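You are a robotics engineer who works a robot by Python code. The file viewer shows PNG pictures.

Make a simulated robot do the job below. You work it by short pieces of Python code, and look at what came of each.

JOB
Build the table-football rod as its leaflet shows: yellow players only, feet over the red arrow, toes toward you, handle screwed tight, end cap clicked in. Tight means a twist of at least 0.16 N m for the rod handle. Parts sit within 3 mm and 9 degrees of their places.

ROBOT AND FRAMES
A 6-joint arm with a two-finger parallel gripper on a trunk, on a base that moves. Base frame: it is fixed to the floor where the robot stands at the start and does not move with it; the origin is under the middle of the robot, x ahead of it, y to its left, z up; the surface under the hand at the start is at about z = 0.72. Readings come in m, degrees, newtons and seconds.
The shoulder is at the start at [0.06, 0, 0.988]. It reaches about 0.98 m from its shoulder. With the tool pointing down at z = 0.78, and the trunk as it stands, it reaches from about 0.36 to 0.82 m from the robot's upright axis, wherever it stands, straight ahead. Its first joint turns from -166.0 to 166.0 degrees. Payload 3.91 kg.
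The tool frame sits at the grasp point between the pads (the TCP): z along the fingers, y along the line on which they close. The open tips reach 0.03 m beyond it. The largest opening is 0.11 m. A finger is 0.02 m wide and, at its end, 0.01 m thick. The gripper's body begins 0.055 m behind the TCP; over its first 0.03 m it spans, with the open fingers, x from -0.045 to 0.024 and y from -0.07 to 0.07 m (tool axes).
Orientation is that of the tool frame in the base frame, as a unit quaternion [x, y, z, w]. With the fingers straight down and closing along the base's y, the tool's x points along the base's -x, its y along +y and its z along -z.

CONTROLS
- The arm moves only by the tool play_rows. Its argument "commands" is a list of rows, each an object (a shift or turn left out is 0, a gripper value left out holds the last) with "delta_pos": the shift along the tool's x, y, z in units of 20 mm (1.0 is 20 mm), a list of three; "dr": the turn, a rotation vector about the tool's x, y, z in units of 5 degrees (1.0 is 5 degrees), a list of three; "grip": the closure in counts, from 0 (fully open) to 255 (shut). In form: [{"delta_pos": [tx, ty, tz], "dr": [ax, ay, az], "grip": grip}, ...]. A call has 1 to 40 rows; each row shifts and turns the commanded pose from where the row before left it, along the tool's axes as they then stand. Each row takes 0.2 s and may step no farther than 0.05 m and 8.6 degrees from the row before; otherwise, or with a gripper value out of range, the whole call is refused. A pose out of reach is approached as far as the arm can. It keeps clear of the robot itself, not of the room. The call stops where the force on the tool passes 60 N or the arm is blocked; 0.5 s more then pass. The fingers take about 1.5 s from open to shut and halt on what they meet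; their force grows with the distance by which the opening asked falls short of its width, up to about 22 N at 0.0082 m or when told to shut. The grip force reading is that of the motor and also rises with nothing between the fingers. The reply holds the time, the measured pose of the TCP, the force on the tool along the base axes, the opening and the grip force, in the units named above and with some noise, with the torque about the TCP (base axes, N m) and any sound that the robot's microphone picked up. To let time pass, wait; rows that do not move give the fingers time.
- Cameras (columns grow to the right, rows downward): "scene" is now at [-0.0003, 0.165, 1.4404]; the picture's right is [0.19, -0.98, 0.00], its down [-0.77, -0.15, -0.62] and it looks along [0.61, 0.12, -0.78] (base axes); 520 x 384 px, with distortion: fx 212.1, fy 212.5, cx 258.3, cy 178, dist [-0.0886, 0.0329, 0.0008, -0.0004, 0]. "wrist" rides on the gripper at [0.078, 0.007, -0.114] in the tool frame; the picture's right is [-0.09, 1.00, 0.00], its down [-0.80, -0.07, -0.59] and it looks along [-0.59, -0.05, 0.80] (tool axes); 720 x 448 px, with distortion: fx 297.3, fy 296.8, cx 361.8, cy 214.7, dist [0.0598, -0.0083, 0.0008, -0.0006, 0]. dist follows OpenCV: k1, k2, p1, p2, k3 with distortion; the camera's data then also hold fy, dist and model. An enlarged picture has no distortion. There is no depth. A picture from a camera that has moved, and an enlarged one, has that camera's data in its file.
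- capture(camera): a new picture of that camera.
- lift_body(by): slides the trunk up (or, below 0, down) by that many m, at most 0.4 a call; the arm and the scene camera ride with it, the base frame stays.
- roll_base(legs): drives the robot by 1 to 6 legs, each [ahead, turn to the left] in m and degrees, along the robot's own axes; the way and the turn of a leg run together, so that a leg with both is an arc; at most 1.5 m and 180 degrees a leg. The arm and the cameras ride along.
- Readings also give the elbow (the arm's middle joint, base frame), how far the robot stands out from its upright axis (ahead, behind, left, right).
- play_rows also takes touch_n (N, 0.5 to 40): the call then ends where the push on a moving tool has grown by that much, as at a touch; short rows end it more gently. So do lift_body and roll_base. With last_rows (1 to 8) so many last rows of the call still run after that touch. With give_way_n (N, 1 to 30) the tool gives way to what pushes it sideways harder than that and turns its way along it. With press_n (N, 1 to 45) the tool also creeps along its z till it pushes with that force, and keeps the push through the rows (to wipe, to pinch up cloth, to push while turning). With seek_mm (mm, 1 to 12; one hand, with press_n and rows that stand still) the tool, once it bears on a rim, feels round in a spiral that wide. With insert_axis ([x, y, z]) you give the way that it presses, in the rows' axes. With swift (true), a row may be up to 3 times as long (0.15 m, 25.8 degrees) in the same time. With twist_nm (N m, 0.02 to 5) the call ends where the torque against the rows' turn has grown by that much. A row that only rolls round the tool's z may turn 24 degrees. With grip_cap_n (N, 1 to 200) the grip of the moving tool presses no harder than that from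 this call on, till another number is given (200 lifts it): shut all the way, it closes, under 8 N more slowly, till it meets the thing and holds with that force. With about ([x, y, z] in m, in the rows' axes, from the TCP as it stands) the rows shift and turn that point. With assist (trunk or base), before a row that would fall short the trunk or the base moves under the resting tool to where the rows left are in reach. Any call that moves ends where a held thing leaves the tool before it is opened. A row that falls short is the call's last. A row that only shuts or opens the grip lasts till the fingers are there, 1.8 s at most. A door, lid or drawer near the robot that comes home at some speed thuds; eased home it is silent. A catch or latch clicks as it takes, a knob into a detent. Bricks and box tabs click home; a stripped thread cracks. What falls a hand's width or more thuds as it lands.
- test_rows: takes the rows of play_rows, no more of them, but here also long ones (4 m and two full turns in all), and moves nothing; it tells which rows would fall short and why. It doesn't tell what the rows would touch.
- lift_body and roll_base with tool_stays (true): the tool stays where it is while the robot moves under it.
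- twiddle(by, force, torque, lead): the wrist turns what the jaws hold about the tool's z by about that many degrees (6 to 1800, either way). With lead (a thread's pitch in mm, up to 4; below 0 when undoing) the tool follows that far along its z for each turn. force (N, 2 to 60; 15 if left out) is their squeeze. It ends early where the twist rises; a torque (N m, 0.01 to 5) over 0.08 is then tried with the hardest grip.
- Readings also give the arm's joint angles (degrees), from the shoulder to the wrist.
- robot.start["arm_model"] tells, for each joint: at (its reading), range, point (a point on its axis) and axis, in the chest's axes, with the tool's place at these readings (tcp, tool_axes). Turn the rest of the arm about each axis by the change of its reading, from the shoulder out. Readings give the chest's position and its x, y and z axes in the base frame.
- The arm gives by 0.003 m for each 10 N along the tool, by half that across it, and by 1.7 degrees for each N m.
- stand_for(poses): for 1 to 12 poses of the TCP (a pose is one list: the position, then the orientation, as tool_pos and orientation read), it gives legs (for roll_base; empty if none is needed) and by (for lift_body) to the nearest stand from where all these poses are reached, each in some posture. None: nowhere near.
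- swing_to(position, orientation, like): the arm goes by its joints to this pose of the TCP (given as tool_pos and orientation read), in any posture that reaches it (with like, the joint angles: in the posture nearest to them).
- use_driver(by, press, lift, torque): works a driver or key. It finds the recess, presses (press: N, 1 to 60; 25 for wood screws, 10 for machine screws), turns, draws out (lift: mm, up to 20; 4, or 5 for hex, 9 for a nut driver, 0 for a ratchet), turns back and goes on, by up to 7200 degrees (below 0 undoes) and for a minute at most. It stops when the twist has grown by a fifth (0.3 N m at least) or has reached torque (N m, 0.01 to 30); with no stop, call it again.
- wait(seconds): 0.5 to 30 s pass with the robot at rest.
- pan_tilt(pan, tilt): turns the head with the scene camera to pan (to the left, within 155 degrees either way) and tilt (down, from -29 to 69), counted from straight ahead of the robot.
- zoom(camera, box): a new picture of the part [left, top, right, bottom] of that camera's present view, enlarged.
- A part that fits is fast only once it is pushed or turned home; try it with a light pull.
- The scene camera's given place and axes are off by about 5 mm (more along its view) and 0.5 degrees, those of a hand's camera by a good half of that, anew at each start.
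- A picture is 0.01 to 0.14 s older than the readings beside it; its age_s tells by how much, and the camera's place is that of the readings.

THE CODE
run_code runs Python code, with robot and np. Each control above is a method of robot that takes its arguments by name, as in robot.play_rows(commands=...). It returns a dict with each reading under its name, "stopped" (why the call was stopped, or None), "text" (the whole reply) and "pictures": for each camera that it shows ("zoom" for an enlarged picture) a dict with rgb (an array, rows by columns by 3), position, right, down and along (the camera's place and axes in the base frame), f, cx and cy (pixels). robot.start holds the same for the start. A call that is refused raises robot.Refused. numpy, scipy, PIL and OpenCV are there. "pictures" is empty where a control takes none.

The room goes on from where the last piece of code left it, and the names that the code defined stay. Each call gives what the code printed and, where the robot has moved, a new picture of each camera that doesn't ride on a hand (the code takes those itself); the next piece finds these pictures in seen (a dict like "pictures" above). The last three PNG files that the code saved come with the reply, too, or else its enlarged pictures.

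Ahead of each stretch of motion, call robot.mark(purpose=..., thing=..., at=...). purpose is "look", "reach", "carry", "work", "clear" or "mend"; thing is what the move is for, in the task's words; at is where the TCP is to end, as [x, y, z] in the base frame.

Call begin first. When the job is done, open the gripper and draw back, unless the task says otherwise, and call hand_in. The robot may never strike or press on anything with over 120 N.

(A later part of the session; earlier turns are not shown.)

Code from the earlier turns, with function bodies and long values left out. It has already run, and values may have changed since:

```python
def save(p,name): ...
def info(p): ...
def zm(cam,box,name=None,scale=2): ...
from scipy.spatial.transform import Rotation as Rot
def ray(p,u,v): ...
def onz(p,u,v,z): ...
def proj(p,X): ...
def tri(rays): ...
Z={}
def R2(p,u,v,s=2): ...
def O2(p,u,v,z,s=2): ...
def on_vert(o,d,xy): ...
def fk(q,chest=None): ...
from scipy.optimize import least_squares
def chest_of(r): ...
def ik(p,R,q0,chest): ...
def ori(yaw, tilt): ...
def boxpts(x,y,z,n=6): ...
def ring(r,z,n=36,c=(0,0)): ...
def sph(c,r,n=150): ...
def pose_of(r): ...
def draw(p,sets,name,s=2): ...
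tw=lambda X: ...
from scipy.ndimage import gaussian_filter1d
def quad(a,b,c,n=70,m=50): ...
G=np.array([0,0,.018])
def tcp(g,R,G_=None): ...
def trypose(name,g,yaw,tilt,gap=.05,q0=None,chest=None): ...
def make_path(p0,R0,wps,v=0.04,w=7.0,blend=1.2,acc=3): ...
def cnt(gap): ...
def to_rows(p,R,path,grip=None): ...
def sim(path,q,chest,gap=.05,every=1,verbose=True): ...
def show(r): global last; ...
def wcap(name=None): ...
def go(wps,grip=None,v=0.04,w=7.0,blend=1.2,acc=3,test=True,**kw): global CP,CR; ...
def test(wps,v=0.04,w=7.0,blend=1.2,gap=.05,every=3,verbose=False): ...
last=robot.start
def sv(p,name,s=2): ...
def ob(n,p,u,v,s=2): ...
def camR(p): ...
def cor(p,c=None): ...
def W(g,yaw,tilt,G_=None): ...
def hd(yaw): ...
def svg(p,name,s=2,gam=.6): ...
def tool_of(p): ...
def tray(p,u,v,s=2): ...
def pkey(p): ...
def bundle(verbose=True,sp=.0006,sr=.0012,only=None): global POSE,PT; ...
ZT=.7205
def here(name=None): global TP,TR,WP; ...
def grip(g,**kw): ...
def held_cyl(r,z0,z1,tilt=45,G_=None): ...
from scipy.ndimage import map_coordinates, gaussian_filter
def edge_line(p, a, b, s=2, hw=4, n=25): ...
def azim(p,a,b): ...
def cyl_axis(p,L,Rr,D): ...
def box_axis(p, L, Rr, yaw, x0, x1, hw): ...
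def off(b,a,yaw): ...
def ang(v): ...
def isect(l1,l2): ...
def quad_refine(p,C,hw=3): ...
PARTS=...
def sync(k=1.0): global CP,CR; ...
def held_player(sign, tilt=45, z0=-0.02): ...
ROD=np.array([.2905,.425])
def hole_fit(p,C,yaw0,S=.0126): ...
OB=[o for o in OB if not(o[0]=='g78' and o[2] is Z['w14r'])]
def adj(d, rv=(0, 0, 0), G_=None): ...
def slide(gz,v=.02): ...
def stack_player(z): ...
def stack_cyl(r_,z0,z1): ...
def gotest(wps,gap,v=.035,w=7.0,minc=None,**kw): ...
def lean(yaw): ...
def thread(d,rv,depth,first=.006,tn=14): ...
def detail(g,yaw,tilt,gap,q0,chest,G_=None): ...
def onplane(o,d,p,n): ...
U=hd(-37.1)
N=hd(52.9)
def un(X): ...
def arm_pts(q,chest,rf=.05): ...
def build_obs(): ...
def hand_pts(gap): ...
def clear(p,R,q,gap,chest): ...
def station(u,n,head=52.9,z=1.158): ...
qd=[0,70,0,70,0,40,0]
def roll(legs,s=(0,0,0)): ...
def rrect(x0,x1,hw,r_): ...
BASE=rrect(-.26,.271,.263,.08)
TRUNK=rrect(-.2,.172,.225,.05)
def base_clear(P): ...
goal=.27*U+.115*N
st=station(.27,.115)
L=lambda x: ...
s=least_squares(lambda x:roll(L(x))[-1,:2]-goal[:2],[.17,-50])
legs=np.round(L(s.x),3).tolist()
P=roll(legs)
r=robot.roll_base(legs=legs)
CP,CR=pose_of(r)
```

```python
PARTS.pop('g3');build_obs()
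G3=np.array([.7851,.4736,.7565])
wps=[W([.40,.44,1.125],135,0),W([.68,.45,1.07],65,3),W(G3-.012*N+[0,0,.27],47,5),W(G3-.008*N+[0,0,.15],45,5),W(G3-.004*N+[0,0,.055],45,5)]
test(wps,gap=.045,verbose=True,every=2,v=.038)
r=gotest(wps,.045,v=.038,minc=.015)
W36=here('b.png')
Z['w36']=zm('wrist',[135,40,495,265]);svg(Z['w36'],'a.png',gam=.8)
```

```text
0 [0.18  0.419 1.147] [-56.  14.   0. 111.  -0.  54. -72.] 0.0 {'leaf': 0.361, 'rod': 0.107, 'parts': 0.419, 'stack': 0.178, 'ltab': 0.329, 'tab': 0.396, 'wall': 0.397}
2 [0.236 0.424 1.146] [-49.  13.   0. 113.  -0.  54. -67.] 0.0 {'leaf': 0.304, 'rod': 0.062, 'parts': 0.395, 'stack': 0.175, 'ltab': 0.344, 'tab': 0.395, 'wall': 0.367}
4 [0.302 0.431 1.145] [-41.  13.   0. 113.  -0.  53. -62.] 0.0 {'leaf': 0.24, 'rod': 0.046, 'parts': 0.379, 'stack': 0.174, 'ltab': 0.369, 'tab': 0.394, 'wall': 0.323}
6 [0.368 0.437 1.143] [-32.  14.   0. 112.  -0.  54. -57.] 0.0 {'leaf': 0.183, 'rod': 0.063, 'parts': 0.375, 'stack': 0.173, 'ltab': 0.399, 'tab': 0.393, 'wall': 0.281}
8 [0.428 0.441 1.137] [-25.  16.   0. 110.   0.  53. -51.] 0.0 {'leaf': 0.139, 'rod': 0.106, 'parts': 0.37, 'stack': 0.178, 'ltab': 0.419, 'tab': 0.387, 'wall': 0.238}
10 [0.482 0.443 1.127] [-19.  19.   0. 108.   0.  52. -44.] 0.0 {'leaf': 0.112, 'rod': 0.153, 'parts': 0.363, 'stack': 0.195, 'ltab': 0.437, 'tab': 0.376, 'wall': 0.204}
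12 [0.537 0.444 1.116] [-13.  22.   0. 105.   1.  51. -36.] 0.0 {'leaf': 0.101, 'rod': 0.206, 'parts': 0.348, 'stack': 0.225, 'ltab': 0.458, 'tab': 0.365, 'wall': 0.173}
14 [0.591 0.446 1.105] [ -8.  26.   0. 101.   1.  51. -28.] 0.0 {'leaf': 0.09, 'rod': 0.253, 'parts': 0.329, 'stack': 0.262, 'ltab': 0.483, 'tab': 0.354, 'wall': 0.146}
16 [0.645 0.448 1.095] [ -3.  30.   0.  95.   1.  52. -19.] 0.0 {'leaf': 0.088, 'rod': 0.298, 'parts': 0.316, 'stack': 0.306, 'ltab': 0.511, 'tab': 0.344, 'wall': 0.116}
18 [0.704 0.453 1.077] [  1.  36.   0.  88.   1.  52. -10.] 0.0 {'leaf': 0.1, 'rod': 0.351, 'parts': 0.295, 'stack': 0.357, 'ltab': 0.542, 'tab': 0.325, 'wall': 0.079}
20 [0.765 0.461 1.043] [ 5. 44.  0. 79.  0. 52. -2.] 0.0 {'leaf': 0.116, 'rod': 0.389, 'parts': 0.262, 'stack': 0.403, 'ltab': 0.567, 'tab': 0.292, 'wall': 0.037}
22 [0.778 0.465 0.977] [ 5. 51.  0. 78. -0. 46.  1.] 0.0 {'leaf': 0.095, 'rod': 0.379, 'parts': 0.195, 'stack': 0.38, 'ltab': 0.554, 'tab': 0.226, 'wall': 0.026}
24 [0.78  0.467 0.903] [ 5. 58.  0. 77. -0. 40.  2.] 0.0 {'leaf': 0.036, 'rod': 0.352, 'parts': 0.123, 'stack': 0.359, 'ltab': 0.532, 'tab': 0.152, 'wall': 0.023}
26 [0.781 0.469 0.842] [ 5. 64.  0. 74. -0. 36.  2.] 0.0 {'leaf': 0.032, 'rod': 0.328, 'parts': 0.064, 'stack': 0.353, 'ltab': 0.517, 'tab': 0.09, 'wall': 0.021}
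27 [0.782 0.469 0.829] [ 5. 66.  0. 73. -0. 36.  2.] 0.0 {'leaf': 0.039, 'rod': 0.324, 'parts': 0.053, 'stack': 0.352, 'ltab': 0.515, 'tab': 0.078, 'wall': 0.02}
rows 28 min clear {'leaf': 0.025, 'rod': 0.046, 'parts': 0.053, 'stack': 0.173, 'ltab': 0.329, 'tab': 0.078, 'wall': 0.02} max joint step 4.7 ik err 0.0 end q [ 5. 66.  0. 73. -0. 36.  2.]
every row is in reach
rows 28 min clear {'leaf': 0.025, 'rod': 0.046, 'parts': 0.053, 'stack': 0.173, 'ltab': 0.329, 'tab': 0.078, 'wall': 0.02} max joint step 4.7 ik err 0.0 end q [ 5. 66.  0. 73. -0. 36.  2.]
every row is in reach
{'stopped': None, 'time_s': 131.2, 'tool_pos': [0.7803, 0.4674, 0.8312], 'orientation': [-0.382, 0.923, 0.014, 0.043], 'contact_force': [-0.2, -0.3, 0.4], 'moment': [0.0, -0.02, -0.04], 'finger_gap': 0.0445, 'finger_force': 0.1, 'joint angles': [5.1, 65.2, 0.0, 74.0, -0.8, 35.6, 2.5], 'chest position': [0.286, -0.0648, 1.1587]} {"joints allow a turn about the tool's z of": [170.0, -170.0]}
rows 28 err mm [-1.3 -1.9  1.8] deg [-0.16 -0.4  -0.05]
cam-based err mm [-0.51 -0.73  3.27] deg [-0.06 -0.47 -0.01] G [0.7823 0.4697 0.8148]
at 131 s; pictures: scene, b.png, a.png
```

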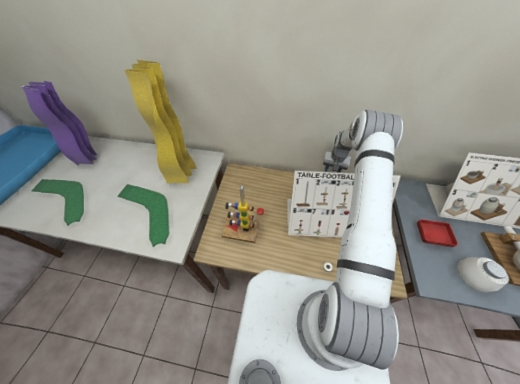

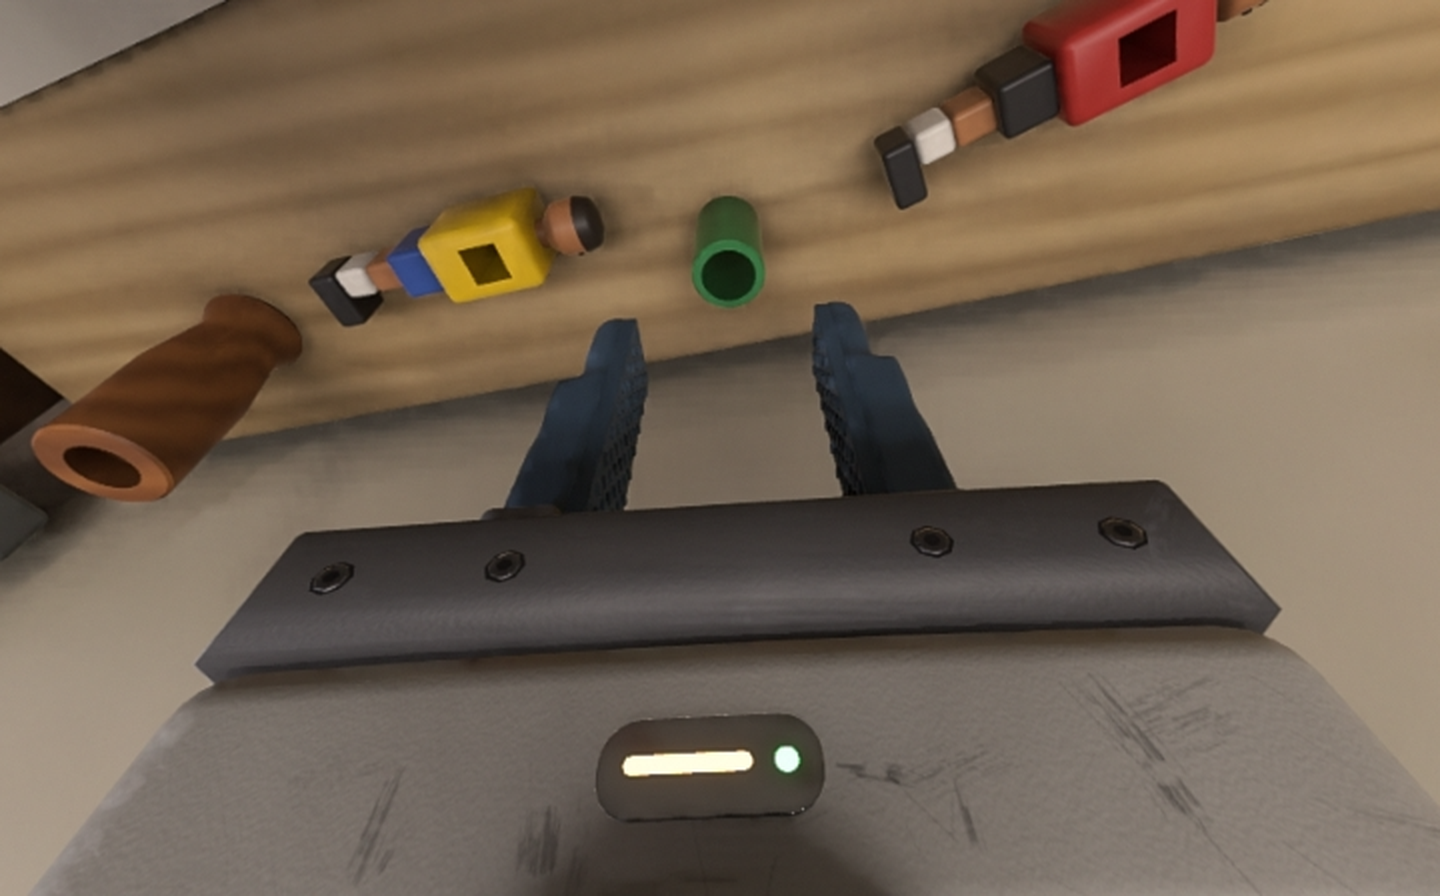

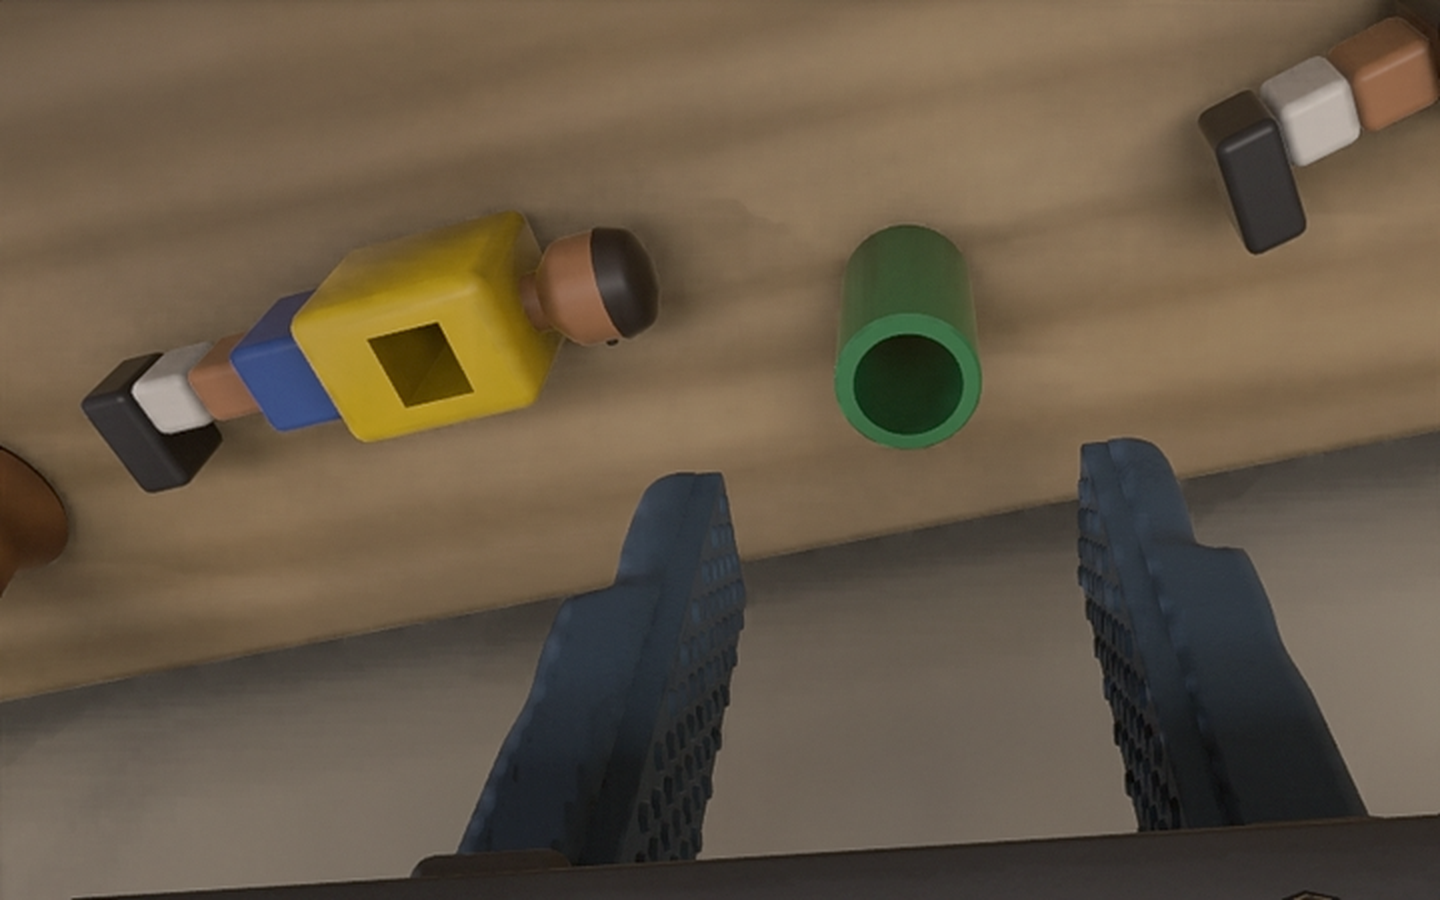

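```python
Z['w36h']=zm('wrist',[8,130,208,260]);svg(Z['w36h'],'b.png',gam=.7)
C,cc=quad_refine(Z['w36'],((367,339),(438,322),(474,391),(406,408)))
ob('p4',Z['w36'],*cc);ob('g3',Z['w36'],908.5,384);ob('handle',W36,104,466);ob('red',W36,1148,49)
OB=[o for o in OB if not(o[0]=='p4' and o[2] is Z['w2_back'])]
bundle(only=['g3','p4','handle','red'])
c=cor(Z['w36']);q=[O2(c,*x,.7525) for x in C];print('p4',np.mean(q,0),ang(q[0]-q[1]),ang(q[3]-q[2]),ang(q[3]-q[0])-90)
X=O2(c,908.5,384,.7575);print(X,'head tip',(O2(c,660,283,.7365)-X)@hd(-45))
G3=np.array([*(X[:2]+PT['g3'][:2])/2,.756]);sync(.7)
wps=[W(G3+[0,0,.02],45,5),W(G3,45,5)];test(wps,gap=.045)
r=go(wps,v=.018)
W37=here()
Z['w37']=zm('wrist',[235,90,495,252]);svg(Z['w37'],'a.png',gam=.7)
```

```text
wrist [-0.0015 -0.      0.0017 -0.0031  0.0012 -0.0024] +- [0.0003 0.0005 0.0004 0.0009 0.0011 0.0009]
scene [-0.0015  0.0007 -0.0006  0.0066  0.0022  0.004 ]
rms mm 0.37517192450034675 cost 78.79854518952925 dof 178
g3 [0.7849 0.4733 0.7577] +- [0.7 0.5 0.8] ['w0.1', 'w0.1', 'w0.2', 'w0.1']
handle [0.9437 0.3543 0.8004] +- [2.  0.7 1.3] ['w0.2', 'w0.2', 'w0.2']
p4 [0.837  0.4114 0.7517] +- [1.1 0.6 1. ] ['w0.2', 'w0.1', 'w0.1']
red [0.6697 0.5177 0.7524] +- [0.6 0.5 0.6] ['w0.1', 'w0.3', 'w0.2', 'w0.1']
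p4 [0.8367 0.411  0.7525] -36.434642191286784 -36.514229477358256 -36.26868580769787
[0.7852 0.4732 0.7575] head tip 0.04169247859448211
rows 4 min clear {'leaf': 0.043, 'rod': 0.303, 'parts': 0.009, 'stack': 0.346, 'ltab': 0.51, 'tab': 0.023, 'wall': 0.017} max joint step 2.4 ik err 0.0 end q [ 5. 73.  0. 69. -0. 34.  2.]
every row is in reach
{'stopped': None, 'time_s': 132.8, 'tool_pos': [0.7852, 0.472, 0.7738], 'orientation': [-0.383, 0.923, 0.018, 0.039], 'contact_force': [0.9, 0.6, 0.6], 'moment': [-0.01, 0.02, 0.01], 'finger_gap': 0.0445, 'finger_force': 0.1, 'joint angles': [5.4, 72.8, 0.0, 68.0, 0.1, 34.3, 1.6], 'chest position': [0.2861, -0.0646, 1.1587]} {"joints allow a turn about the tool's z of": [170.0, -170.0]}
rows 6 err mm [ 1.3 -0.1 -0.1] deg [0.08 0.19 0.08]
cam-based err mm [ 2.09 -0.4  -1.61] deg [-0.02  0.06  0.04] G [0.7871 0.4728 0.7544]
at 133 s; pictures: scene, b.png, a.png
```

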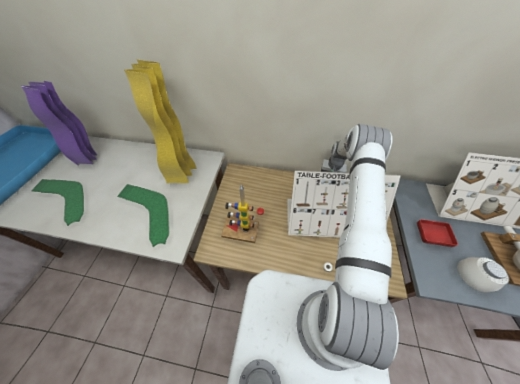

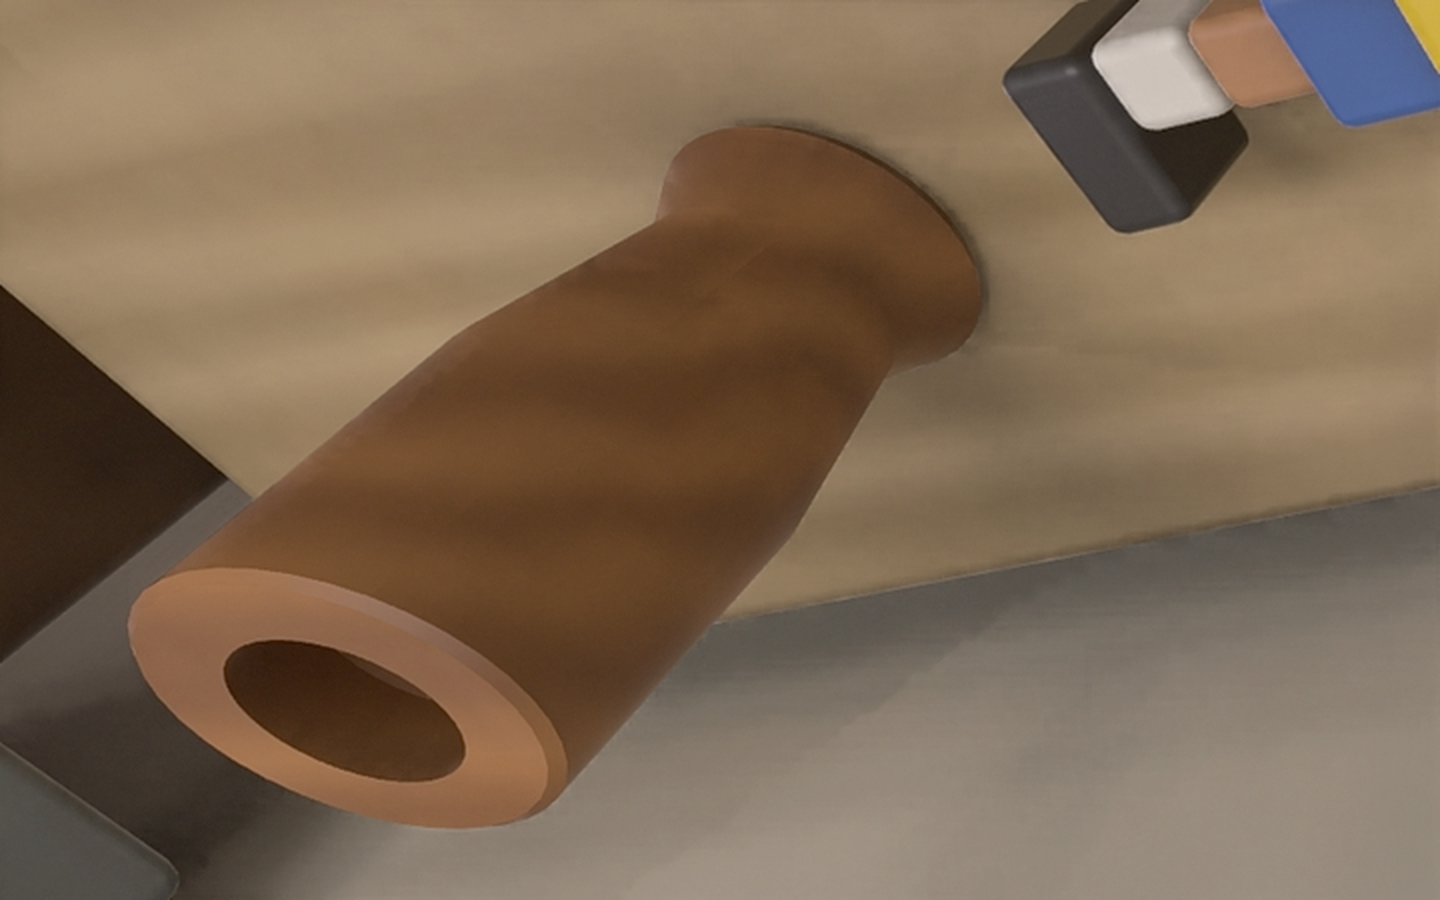

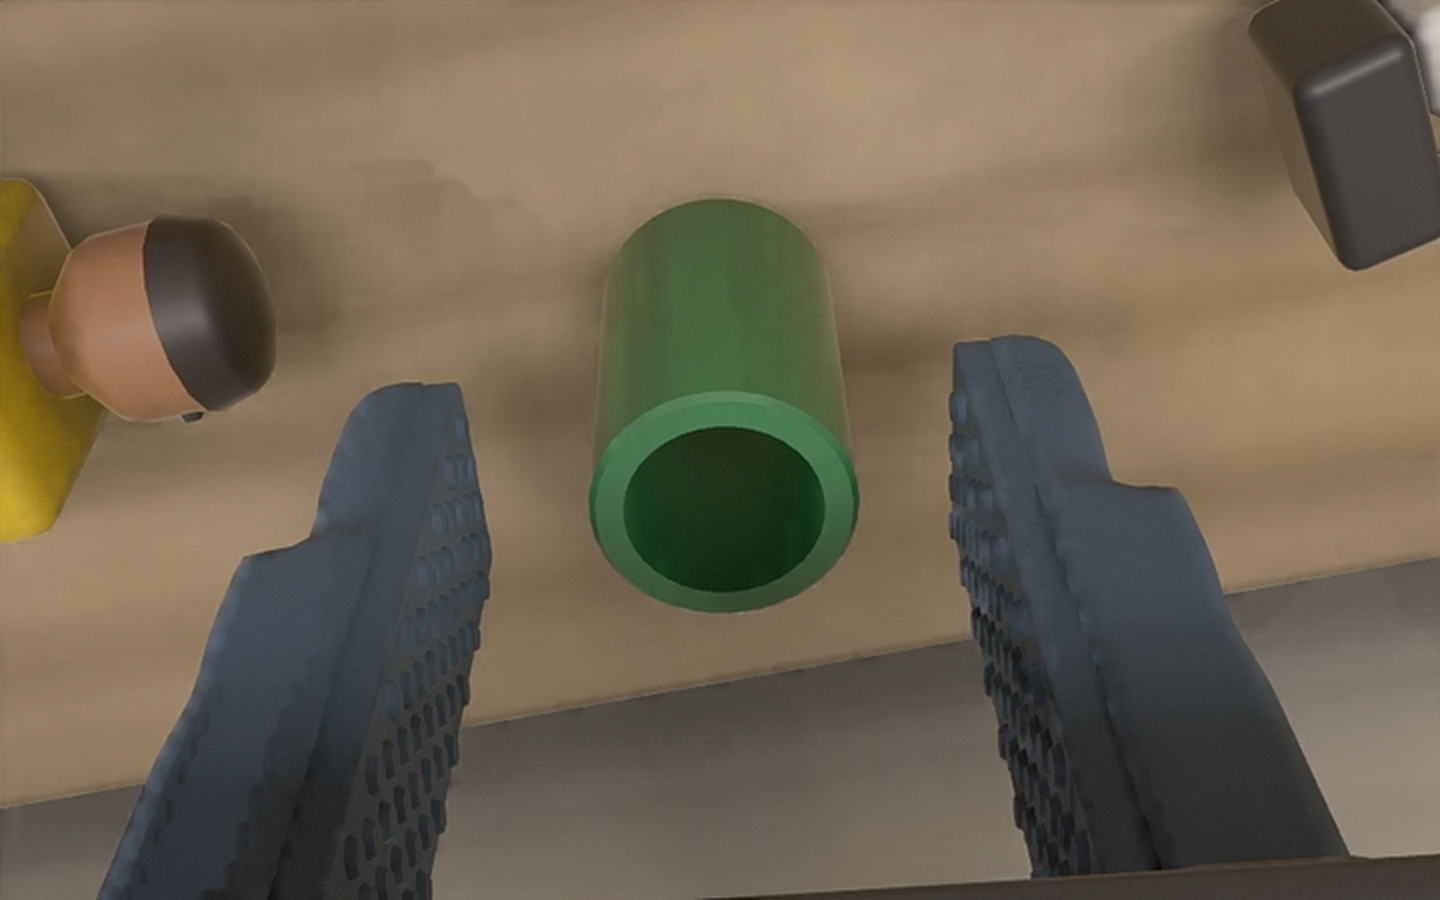

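```python
grip(255);here();Rg=TR.copy();gz0=(.6*TP+.4*np.array(last['tool_pos'])+TR@G)[2]-ZT;print(gz0)
HELD=held_cyl(.012,-.035,.002,tilt=5)
sync(.5)
wps=[W(G3-.004*N+[0,0,.1],45,5),W(G3-.015*N+[0,0,.29],45,5),W([.64,.45,1.11],48,5),W([.34,.43,1.128],53,5),W([*ROD,1.122],53,5),W([*ROD,1.107],53,5)]
robot.mark(purpose='carry',thing='third green spacer',at=W([*ROD,.994],53,5)[0].tolist())
r=gotest(wps,.024,v=.04)
W38=here()
Z['w38']=zm('wrist',[235,55,495,217]);svg(Z['w38'],'a.png',gam=.8)
Z['s38']=zm('scene',[200,145,286,209],'c.png')
```

```text
{'stopped': None, 'time_s': 133.7, 'tool_pos': [0.7855, 0.4723, 0.7742], 'orientation': [-0.383, 0.923, 0.018, 0.039], 'contact_force': [0.3, -0.2, -0.1], 'moment': [-0.01, 0.01, 0.03], 'finger_gap': 0.0225, 'finger_force': 21.6, 'joint angles': [5.4, 72.8, 0.0, 67.9, 0.1, 34.4, 1.6], 'chest position': [0.2862, -0.0647, 1.1587]} {'mean force': [-0.03, 0.11, 0.05], "joints allow a turn about the tool's z of": [170.0, -170.0]}
cam-based err mm [ 2.36 -0.12 -1.23] deg [-0.03  0.07  0.05] G [0.7874 0.4731 0.7548]
0.03486465843829545
rows 23 min clear {'leaf': 0.03, 'rod': 0.004, 'parts': 0.02, 'stack': 0.131, 'ltab': 0.332, 'tab': 0.013, 'wall': 0.017} max joint step 5.0 ik err 0.0 end q [-44.  13.   0. 118.  -5.  46.  46.]
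every row is in reach
{'stopped': None, 'time_s': 138.8, 'tool_pos': [0.2901, 0.4217, 1.1253], 'orientation': [-0.447, 0.894, 0.019, 0.039], 'contact_force': [0.7, 0.3, -0.3], 'moment': [0.0, -0.02, 0.0], 'finger_gap': 0.0225, 'finger_force': 22.0, 'joint angles': [-43.9, 12.3, 0.0, 118.0, -4.8, 46.1, 46.1], 'chest position': [0.2861, -0.0648, 1.1587]} {"joints allow a turn about the tool's z of": [120.0, -210.0]}
rows 23 err mm [ 0.5 -2.   0.4] deg [-0.05 -0.02  0.13]
cam-based err mm [-0.14 -1.83  1.52] deg [-0.02 -0.16  0.1 ] G [0.2904 0.4232 1.1085]
at 139 s; pictures: scene, a.png, c.png
```

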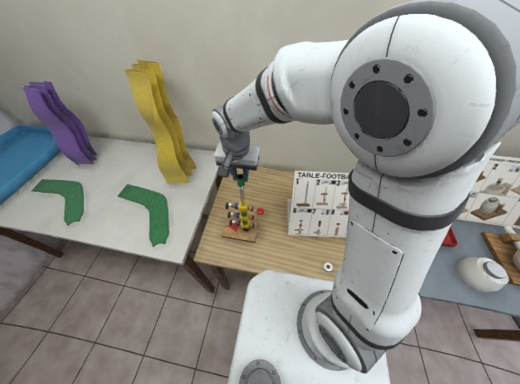

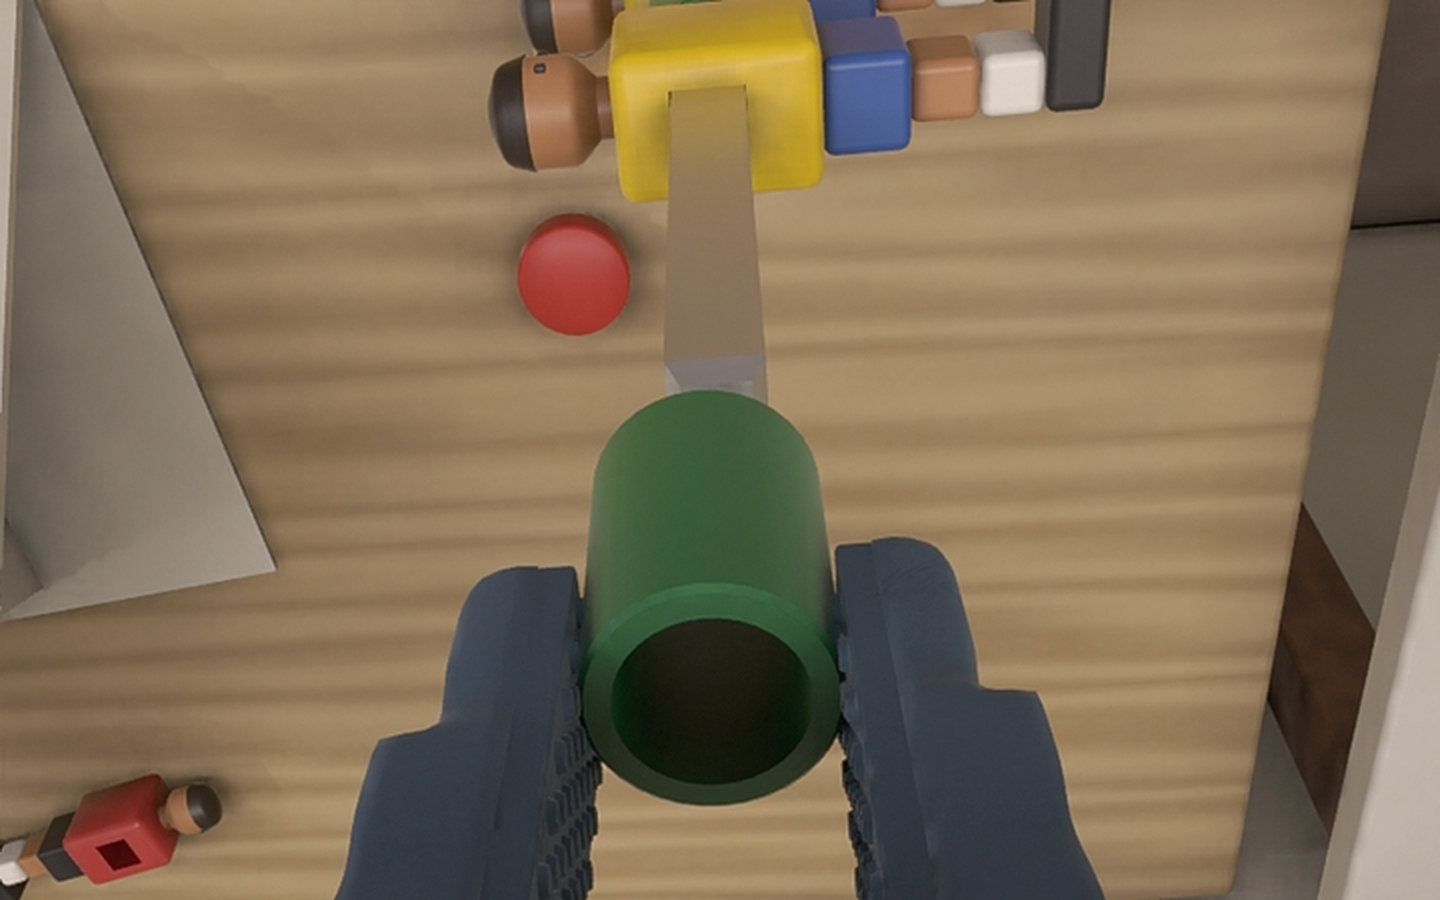

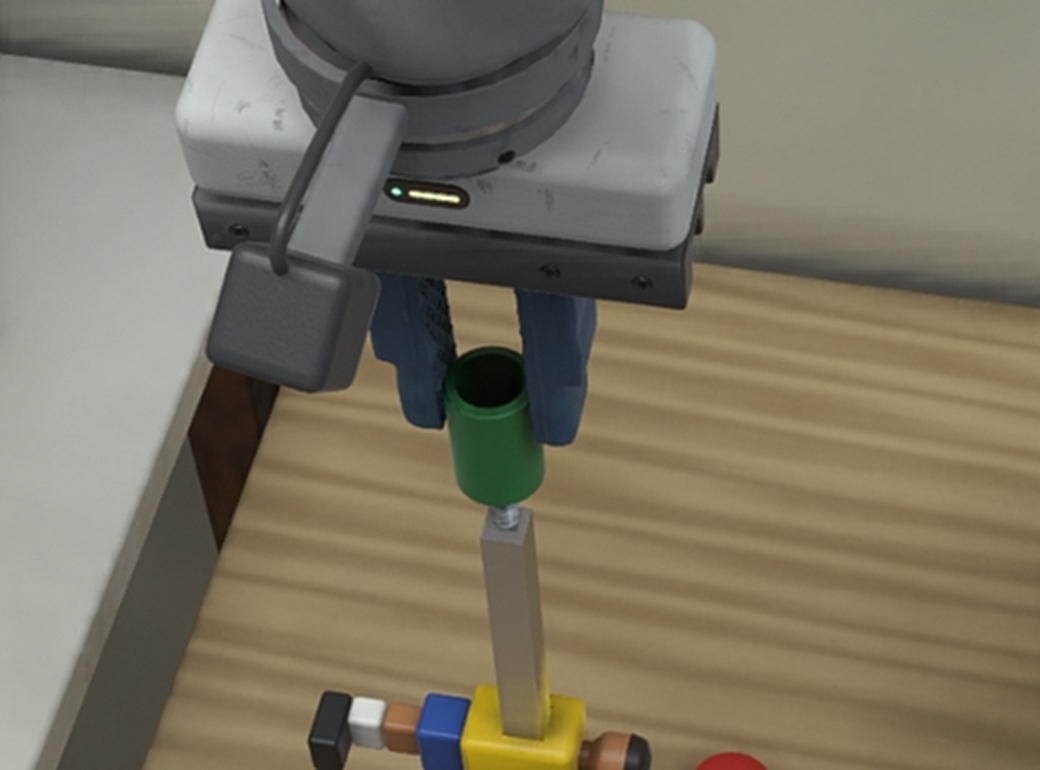

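```python
def circle_fit(p,pts,r_=None,z=None,hw=4,arc=None,s=2,show_=True):
    # level circle from rough picture points; either the radius or the height is given
    c=cor(p);im=p['rgb'].astype(float)
    def solve(uv,x0):
        rays=[ray(c,*q) for q in uv];o=rays[0][0];D=np.array([d for _,d in rays])
        def f(x):
            zz=z if z is not None else x[2];rr=r_ if z is None else x[2]
            P=o+D*((zz-o[2])/D[:,2])[:,None];return (np.linalg.norm(P[:,:2]-x[:2],axis=1)-rr)*1e4
        return least_squares(f,x0,x_scale=.001,loss='soft_l1',f_scale=.5)
    uv=(np.array(pts,float)+.5)/s-.5;o,d=ray(c,*uv.mean(0));X=o+d*(.15 if z is None else (z-o[2])/d[2])
    x=solve(uv,np.r_[X[:2],X[2] if z is None else .01]).x
    for it in range(2):
        zz=z if z is not None else x[2];rr=r_ if z is None else x[2]
        a=np.radians(np.linspace(*(arc or (0,355)),60));dirs=np.c_[np.cos(a),np.sin(a),0*a]
        P=proj(c,np.r_[x[:2],zz]+rr*dirs);T_=np.gradient(P,axis=0);Nn=np.c_[-T_[:,1],T_[:,0]];Nn/=np.linalg.norm(Nn,axis=1)[:,None];ks=np.arange(-hw,hw+.01,.25);out=[]
        for q,nn in zip(P,Nn):
            S=q+ks[:,None]*nn;pr=np.stack([map_coordinates(im[...,k],[S[:,1],S[:,0]],order=1,mode='nearest') for k in range(3)],1)
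            g=np.linalg.norm(gaussian_filter1d(pr,3,axis=0,order=1,mode='nearest'),axis=1);i=g.argmax();m=np.abs(ks-ks[i])<=1.5;wt=np.maximum(g[m]-.4*g[i],1e-9);out.append(q+nn*(ks[m]*wt).sum()/wt.sum())
        so=solve(np.array(out),x);x=so.x
    if show_: print('circle',x,'res mm',np.median(np.abs(so.fun)).round(2)/10)
    return x
top=circle_fit(Z['w38'],((612,706),(811,695),(708,618),(715,784)),r_=.009);print('top over G',top[2]-(TP+TR@G)[2])
top2=circle_fit(Z['w38'],((612,706),(811,695),(708,618),(715,784)),z=(TP+TR@G)[2]+.037-gz0)
a=cyl_axis(Z['w38'],((593,500),(586,570)),((820,485),(828,555)),.024)
b=box_axis(Z['w38'],((668,210),(665,350)),((754,200),(764,345)),52.9,-.006,.006,.006)
c=cor(Z['w38']);A,B=edge_line(Z['w38'],(675,361),(755,356));s1=O2(c,*((A+B)/2),1.0448)+.006*N;s2=O2(c,707.5,88.5,.941)+.0063*N;print(s1,s2)
for q in (b,s1[:2],s2[:2]): off(q,top[:2],53)
rv=lean(53)
capx=circle_fit(Z['w38'],((518,278),(630,274),(576,335),(535,320),(615,318)),z=.7385,arc=(-30,140))
```

```text
circle [0.2891 0.4216 1.111 ] res mm 0.019
top over G 0.0024370364995947025
circle [0.2892 0.4217 0.009 ] res mm 0.019
cyl [0.2891 0.4214] dist 0.0861 az 49.119 edge lean -0.06 0.79
box [0.29   0.4247] dist 0.0893 az 50.085 edge lean -0.02 0.01
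[0.2901 0.425  1.0448] [0.2905 0.4254 0.941 ]
offset fwd 3.06 left 1.13 mm
offset fwd 3.39 left 1.23 mm
offset fwd 3.92 left 1.13 mm
part lean fwd,left deg -0.15 0.16 tool yaw 53.09890121000279
circle [0.3904 0.4787 0.0167] res mm 0.025
at 139 s; pictures: none, as the robot has not moved
```

```python
d=.0033*hd(53)+.0012*hd(143)
r=thread(d,rv*.7,.052)
if not r['stopped']:
    r=slide(.9935,v=.014)
W39=here()
Z['w39']=zm('wrist',[185,25,545,250]);svg(Z['w39'],'a.png',gam=.8)
```

```text
{'stopped': None, 'time_s': 141.3, 'tool_pos': [0.2916, 0.4252, 1.0736], 'orientation': [-0.447, 0.893, 0.02, 0.036], 'contact_force': [-0.9, 0.2, -0.2], 'moment': [-0.01, 0.02, -0.01], 'finger_gap': 0.0225, 'finger_force': 22.1, 'joint angles': [-43.5, 17.5, 0.0, 120.6, -5.0, 38.2, 46.2], 'chest position': [0.2859, -0.0646, 1.1586]} {"joints allow a turn about the tool's z of": [120.0, -220.0]}
rows 11 err mm [ 1.  -1.9  0.7] deg [-0.09  0.18  0.19]
cam-based err mm [ 0.5  -0.22  0.39] deg [0.1  0.11 0.09] G [0.292  0.4282 1.0554]
every row is in reach
{'stopped': None, 'time_s': 143.2, 'tool_pos': [0.29, 0.4265, 1.0134], 'orientation': [-0.447, 0.893, 0.019, 0.036], 'contact_force': [0.4, -1.5, 0.2], 'moment': [-0.04, -0.01, -0.03], 'finger_gap': 0.0225, 'finger_force': 22.0, 'joint angles': [-43.5, 24.4, 0.0, 122.6, -6.3, 29.4, 47.9], 'chest position': [0.2864, -0.0663, 1.1578]} {"joints allow a turn about the tool's z of": [120.0, -220.0]}
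rows 7 err mm [-0.5 -0.7  2.5] deg [-0.19  0.13  0.19]
cam-based err mm [0.63 0.17 1.43] deg [0.05 0.01 0.21] G [0.292  0.4286 0.9944]
at 143 s; pictures: scene, a.png
```

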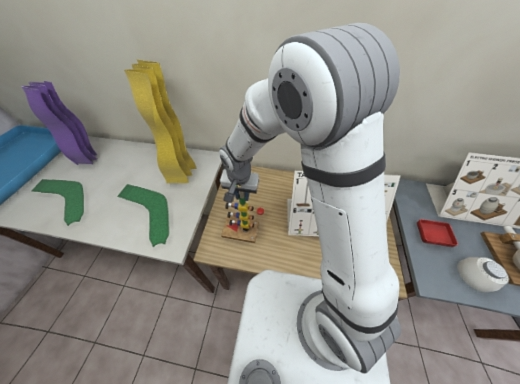

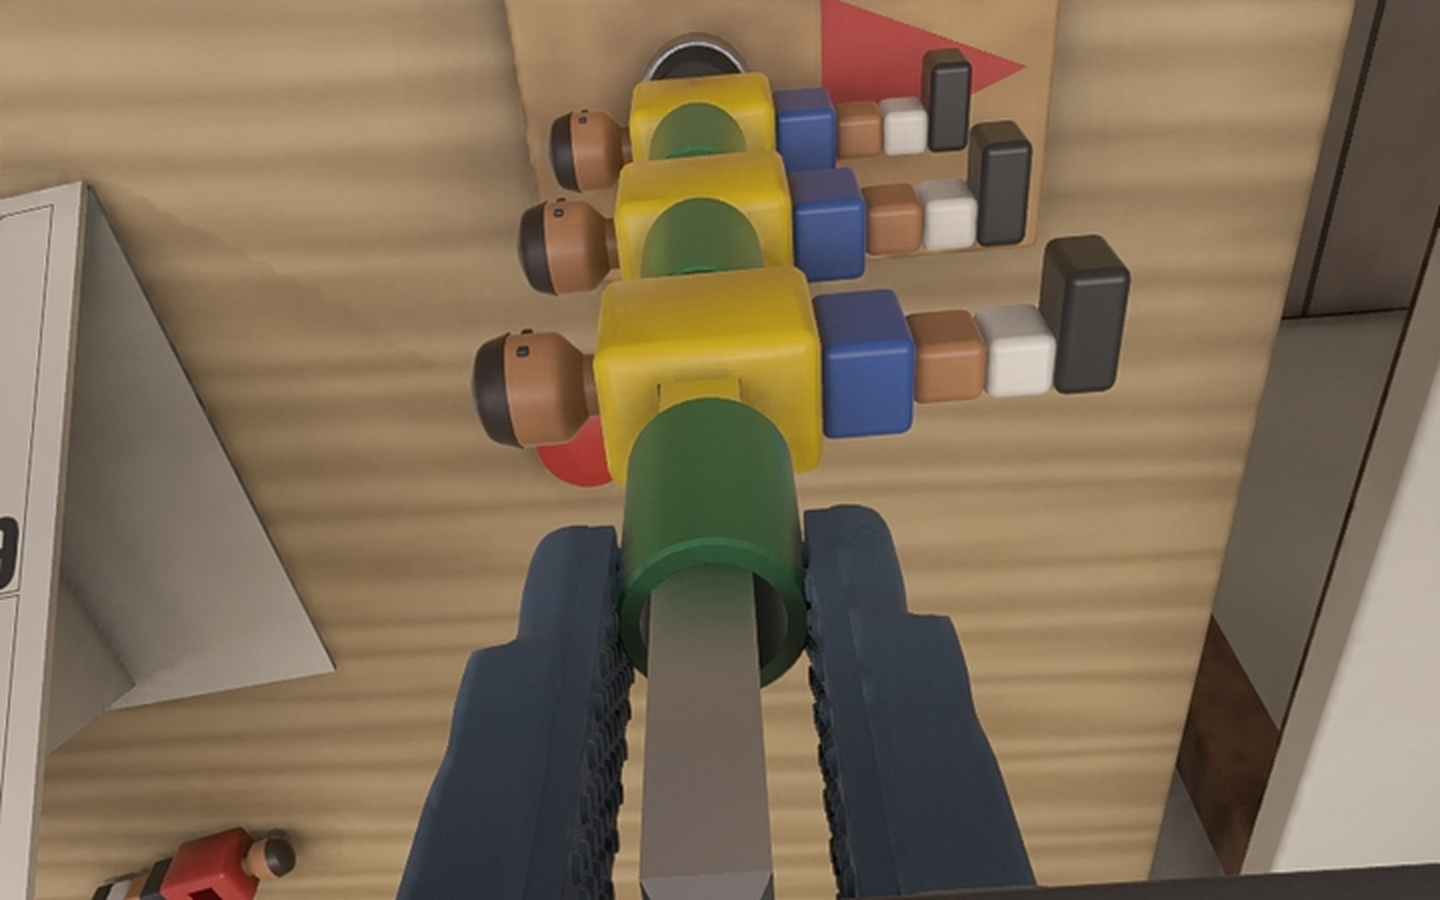

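```python
for k in ('p4','p4h','p4f'): PARTS.pop(k)
stack_cyl(.012,.941,.978);build_obs();HELD=np.zeros((0,3))
P4=np.array([.8368,.4112,.747]);Gn=(CP+CR@G)
wps=[W([*Gn[:2],1.10],53,5),W([.40,.425,1.125],35,4),W([.70,.41,1.075],-25,0),W(P4-.008*N+[0,0,.28],-36.4,0),W(P4-.006*N+[0,0,.16],-36.4,0),W(P4-.003*N+[0,0,.06],-36.4,0)]
test(wps,gap=.045,v=.038)
robot.mark(purpose='clear',thing='third green spacer',at=wps[0][0].tolist())
r=grip(cnt(.045));here();sync(.8)
robot.mark(purpose='reach',thing='fourth yellow player',at=W(P4,-36.4,0)[0].tolist())
r=gotest(wps,.045,v=.038,minc=.008)
W40=here()
Z['w40']=zm('wrist',[235,55,495,217]);svg(Z['w40'],'a.png',gam=.8)
Z['s40']=zm('scene',[205,175,295,243],'c.png')
```

```text
rows 26 min clear {'leaf': 0.055, 'rod': 0.009, 'parts': 0.093, 'stack': 0.018, 'ltab': 0.256, 'tab': 0.075, 'wall': 0.022} max joint step 5.6 ik err 0.0 end q [12. 68.  0. 68. -0. 43. 76.]
every row is in reach
{'stopped': None, 'time_s': 143.9, 'tool_pos': [0.29, 0.4267, 1.0131], 'orientation': [-0.447, 0.893, 0.019, 0.036], 'contact_force': [0.4, 0.5, -0.1], 'moment': [0.02, -0.03, 0.0], 'finger_gap': 0.0447, 'finger_force': 0.0, 'joint angles': [-43.5, 24.4, 0.0, 122.6, -6.3, 29.4, 47.8], 'chest position': [0.2863, -0.0661, 1.1578]} {'mean force': [0.28, 0.39, 0.29], "joints allow a turn about the tool's z of": [120.0, -220.0]}
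cam-based err mm [0.61 0.31 1.14] deg [0.06 0.02 0.22] G [0.2919 0.4287 0.9942]
rows 26 min clear {'leaf': 0.055, 'rod': 0.01, 'parts': 0.093, 'stack': 0.019, 'ltab': 0.257, 'tab': 0.075, 'wall': 0.022} max joint step 5.6 ik err 0.0 end q [12. 68.  0. 69.  0. 43. 76.]
every row is in reach
{'stopped': None, 'time_s': 149.7, 'tool_pos': [0.8333, 0.4085, 0.8219], 'orientation': [0.313, 0.95, -0.002, 0.0], 'contact_force': [0.2, -0.5, -0.4], 'moment': [0.0, 0.02, 0.01], 'finger_gap': 0.0447, 'finger_force': 0.0, 'joint angles': [12.1, 68.2, 0.0, 68.6, -0.1, 43.3, 76.4], 'chest position': [0.2864, -0.0661, 1.1578]} {"joints allow a turn about the tool's z of": [90.0, -250.0]}
rows 26 err mm [-1.7 -0.3 -3.1] deg [-0.22  0.07 -0.07]
cam-based err mm [-1.7   1.39 -3.26] deg [-0.32  0.04  0.12] G [0.8333 0.4101 0.8037]
at 150 s; pictures: scene, a.png, c.png
```

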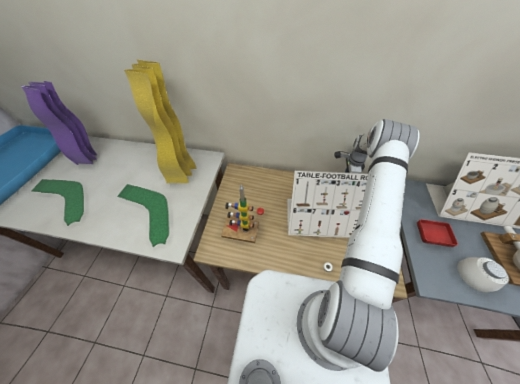

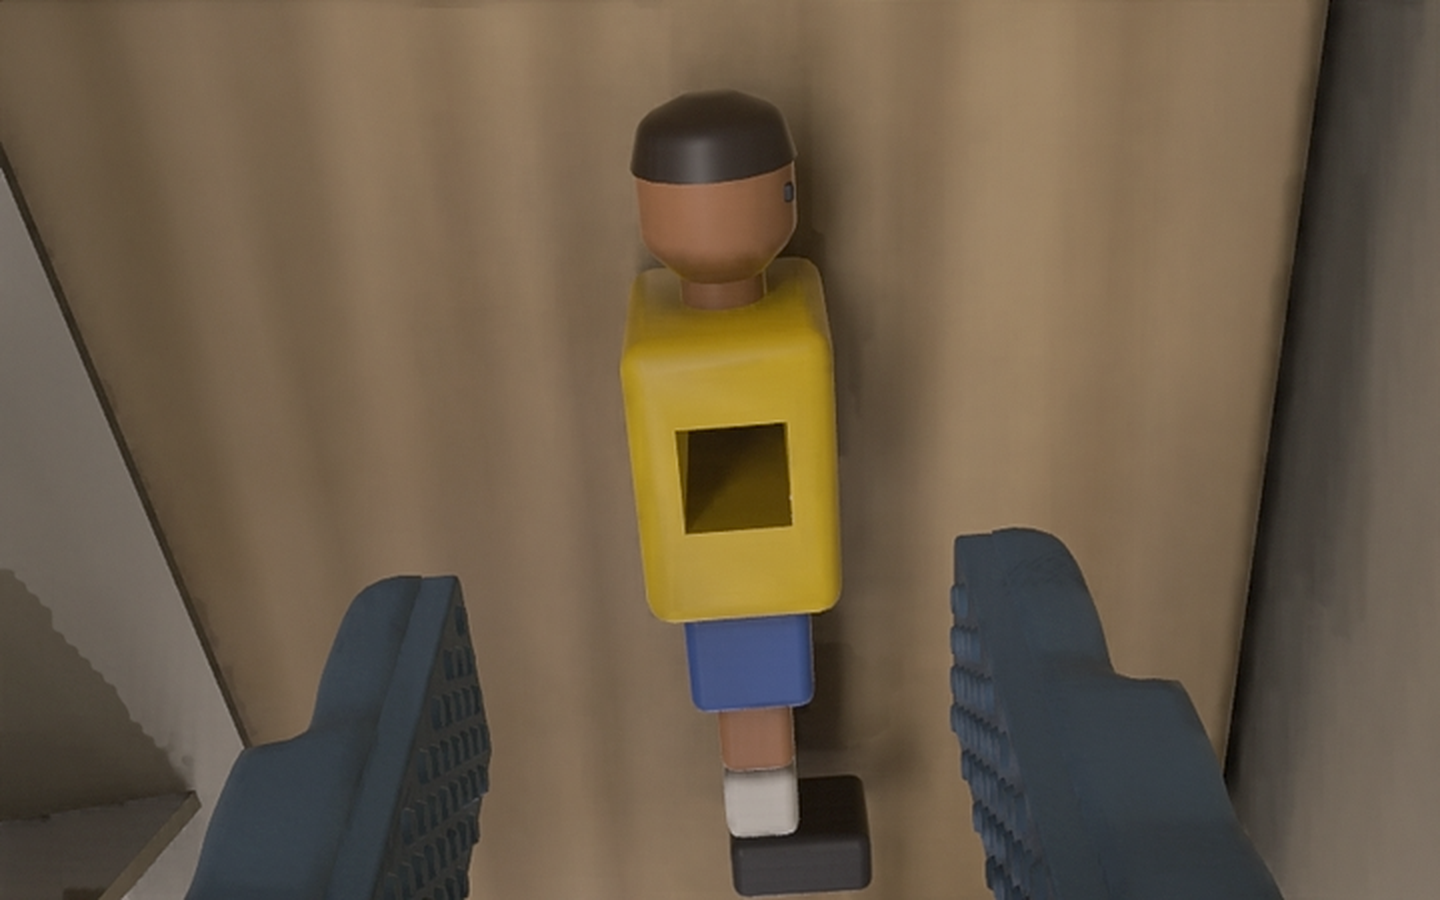

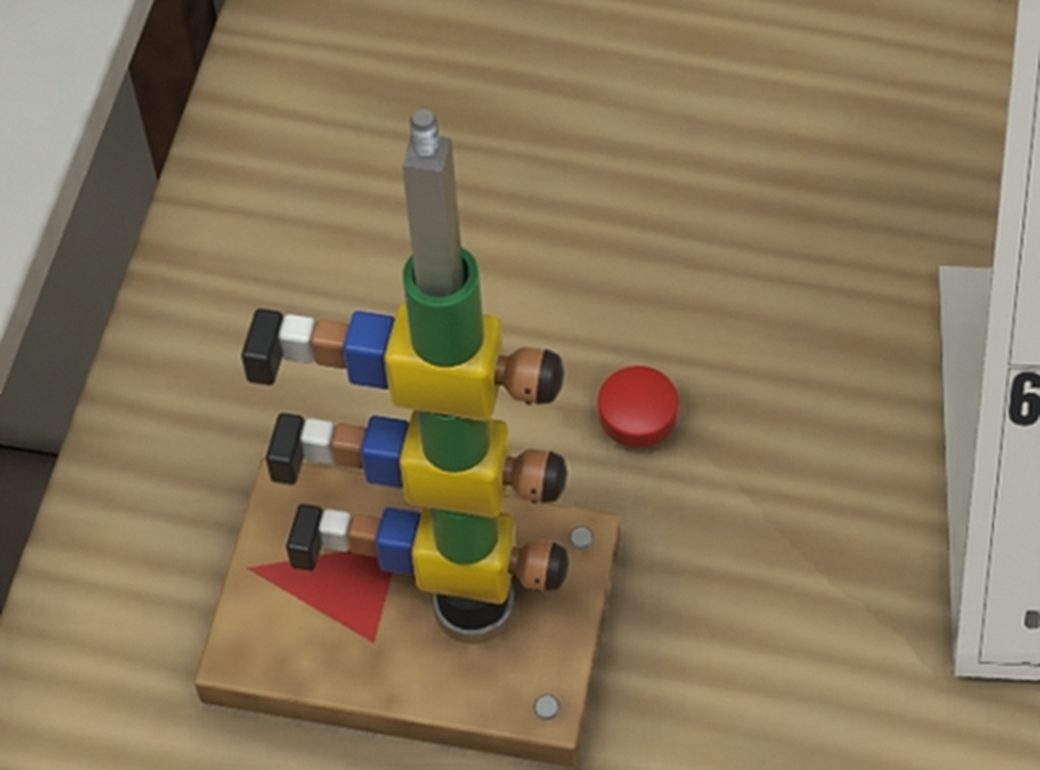

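```python
C0=((675,431),(787,422),(793,525),(686,534));C,cc=quad_refine(Z['w40'],C0)
h=hole_fit(Z['w40'],C0,-36,.0127);X=O2(cor(Z['w40']),*cc,.752);print(X)
P4=np.array([*(X[:2]+P4[:2])/2,.747]);sync(.8)
wps=[W(P4+[0,0,.025],-36.3,0),W(P4,-36.3,0)];test(wps,gap=.045)
r=go(wps,v=.018)
W41=here()
Z['w41']=zm('wrist',[265,110,465,235]);svg(Z['w41'],'a.png',gam=.8)
```

```text
hole [  0.8354   0.4117   0.751  -36.0155] res px 0.19
[0.8351 0.412  0.752 ]
rows 4 min clear {'leaf': 0.038, 'rod': 0.339, 'parts': 0.062, 'stack': 0.372, 'ltab': 0.545, 'tab': 0.015, 'wall': 0.019} max joint step 2.4 ik err 0.0 end q [12. 75.  0. 63.  0. 41. 76.]
every row is in reach
{'stopped': None, 'time_s': 151.3, 'tool_pos': [0.8364, 0.4097, 0.7649], 'orientation': [0.312, 0.95, 0.002, 0.0], 'contact_force': [0.4, 0.3, 1.1], 'moment': [-0.02, -0.01, 0.0], 'finger_gap': 0.0447, 'finger_force': 0.1, 'joint angles': [12.3, 75.2, 0.0, 63.8, 0.1, 40.8, 76.0], 'chest position': [0.2865, -0.066, 1.1578]} {"joints allow a turn about the tool's z of": [90.0, -240.0]}
rows 6 err mm [ 0.5 -1.9 -0.1] deg [ 0.22 -0.07 -0.06]
cam-based err mm [ 0.46 -2.2   0.13] deg [ 0.12 -0.13 -0.13] G [0.8364 0.4094 0.7471]
at 151 s; pictures: scene, a.png
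```

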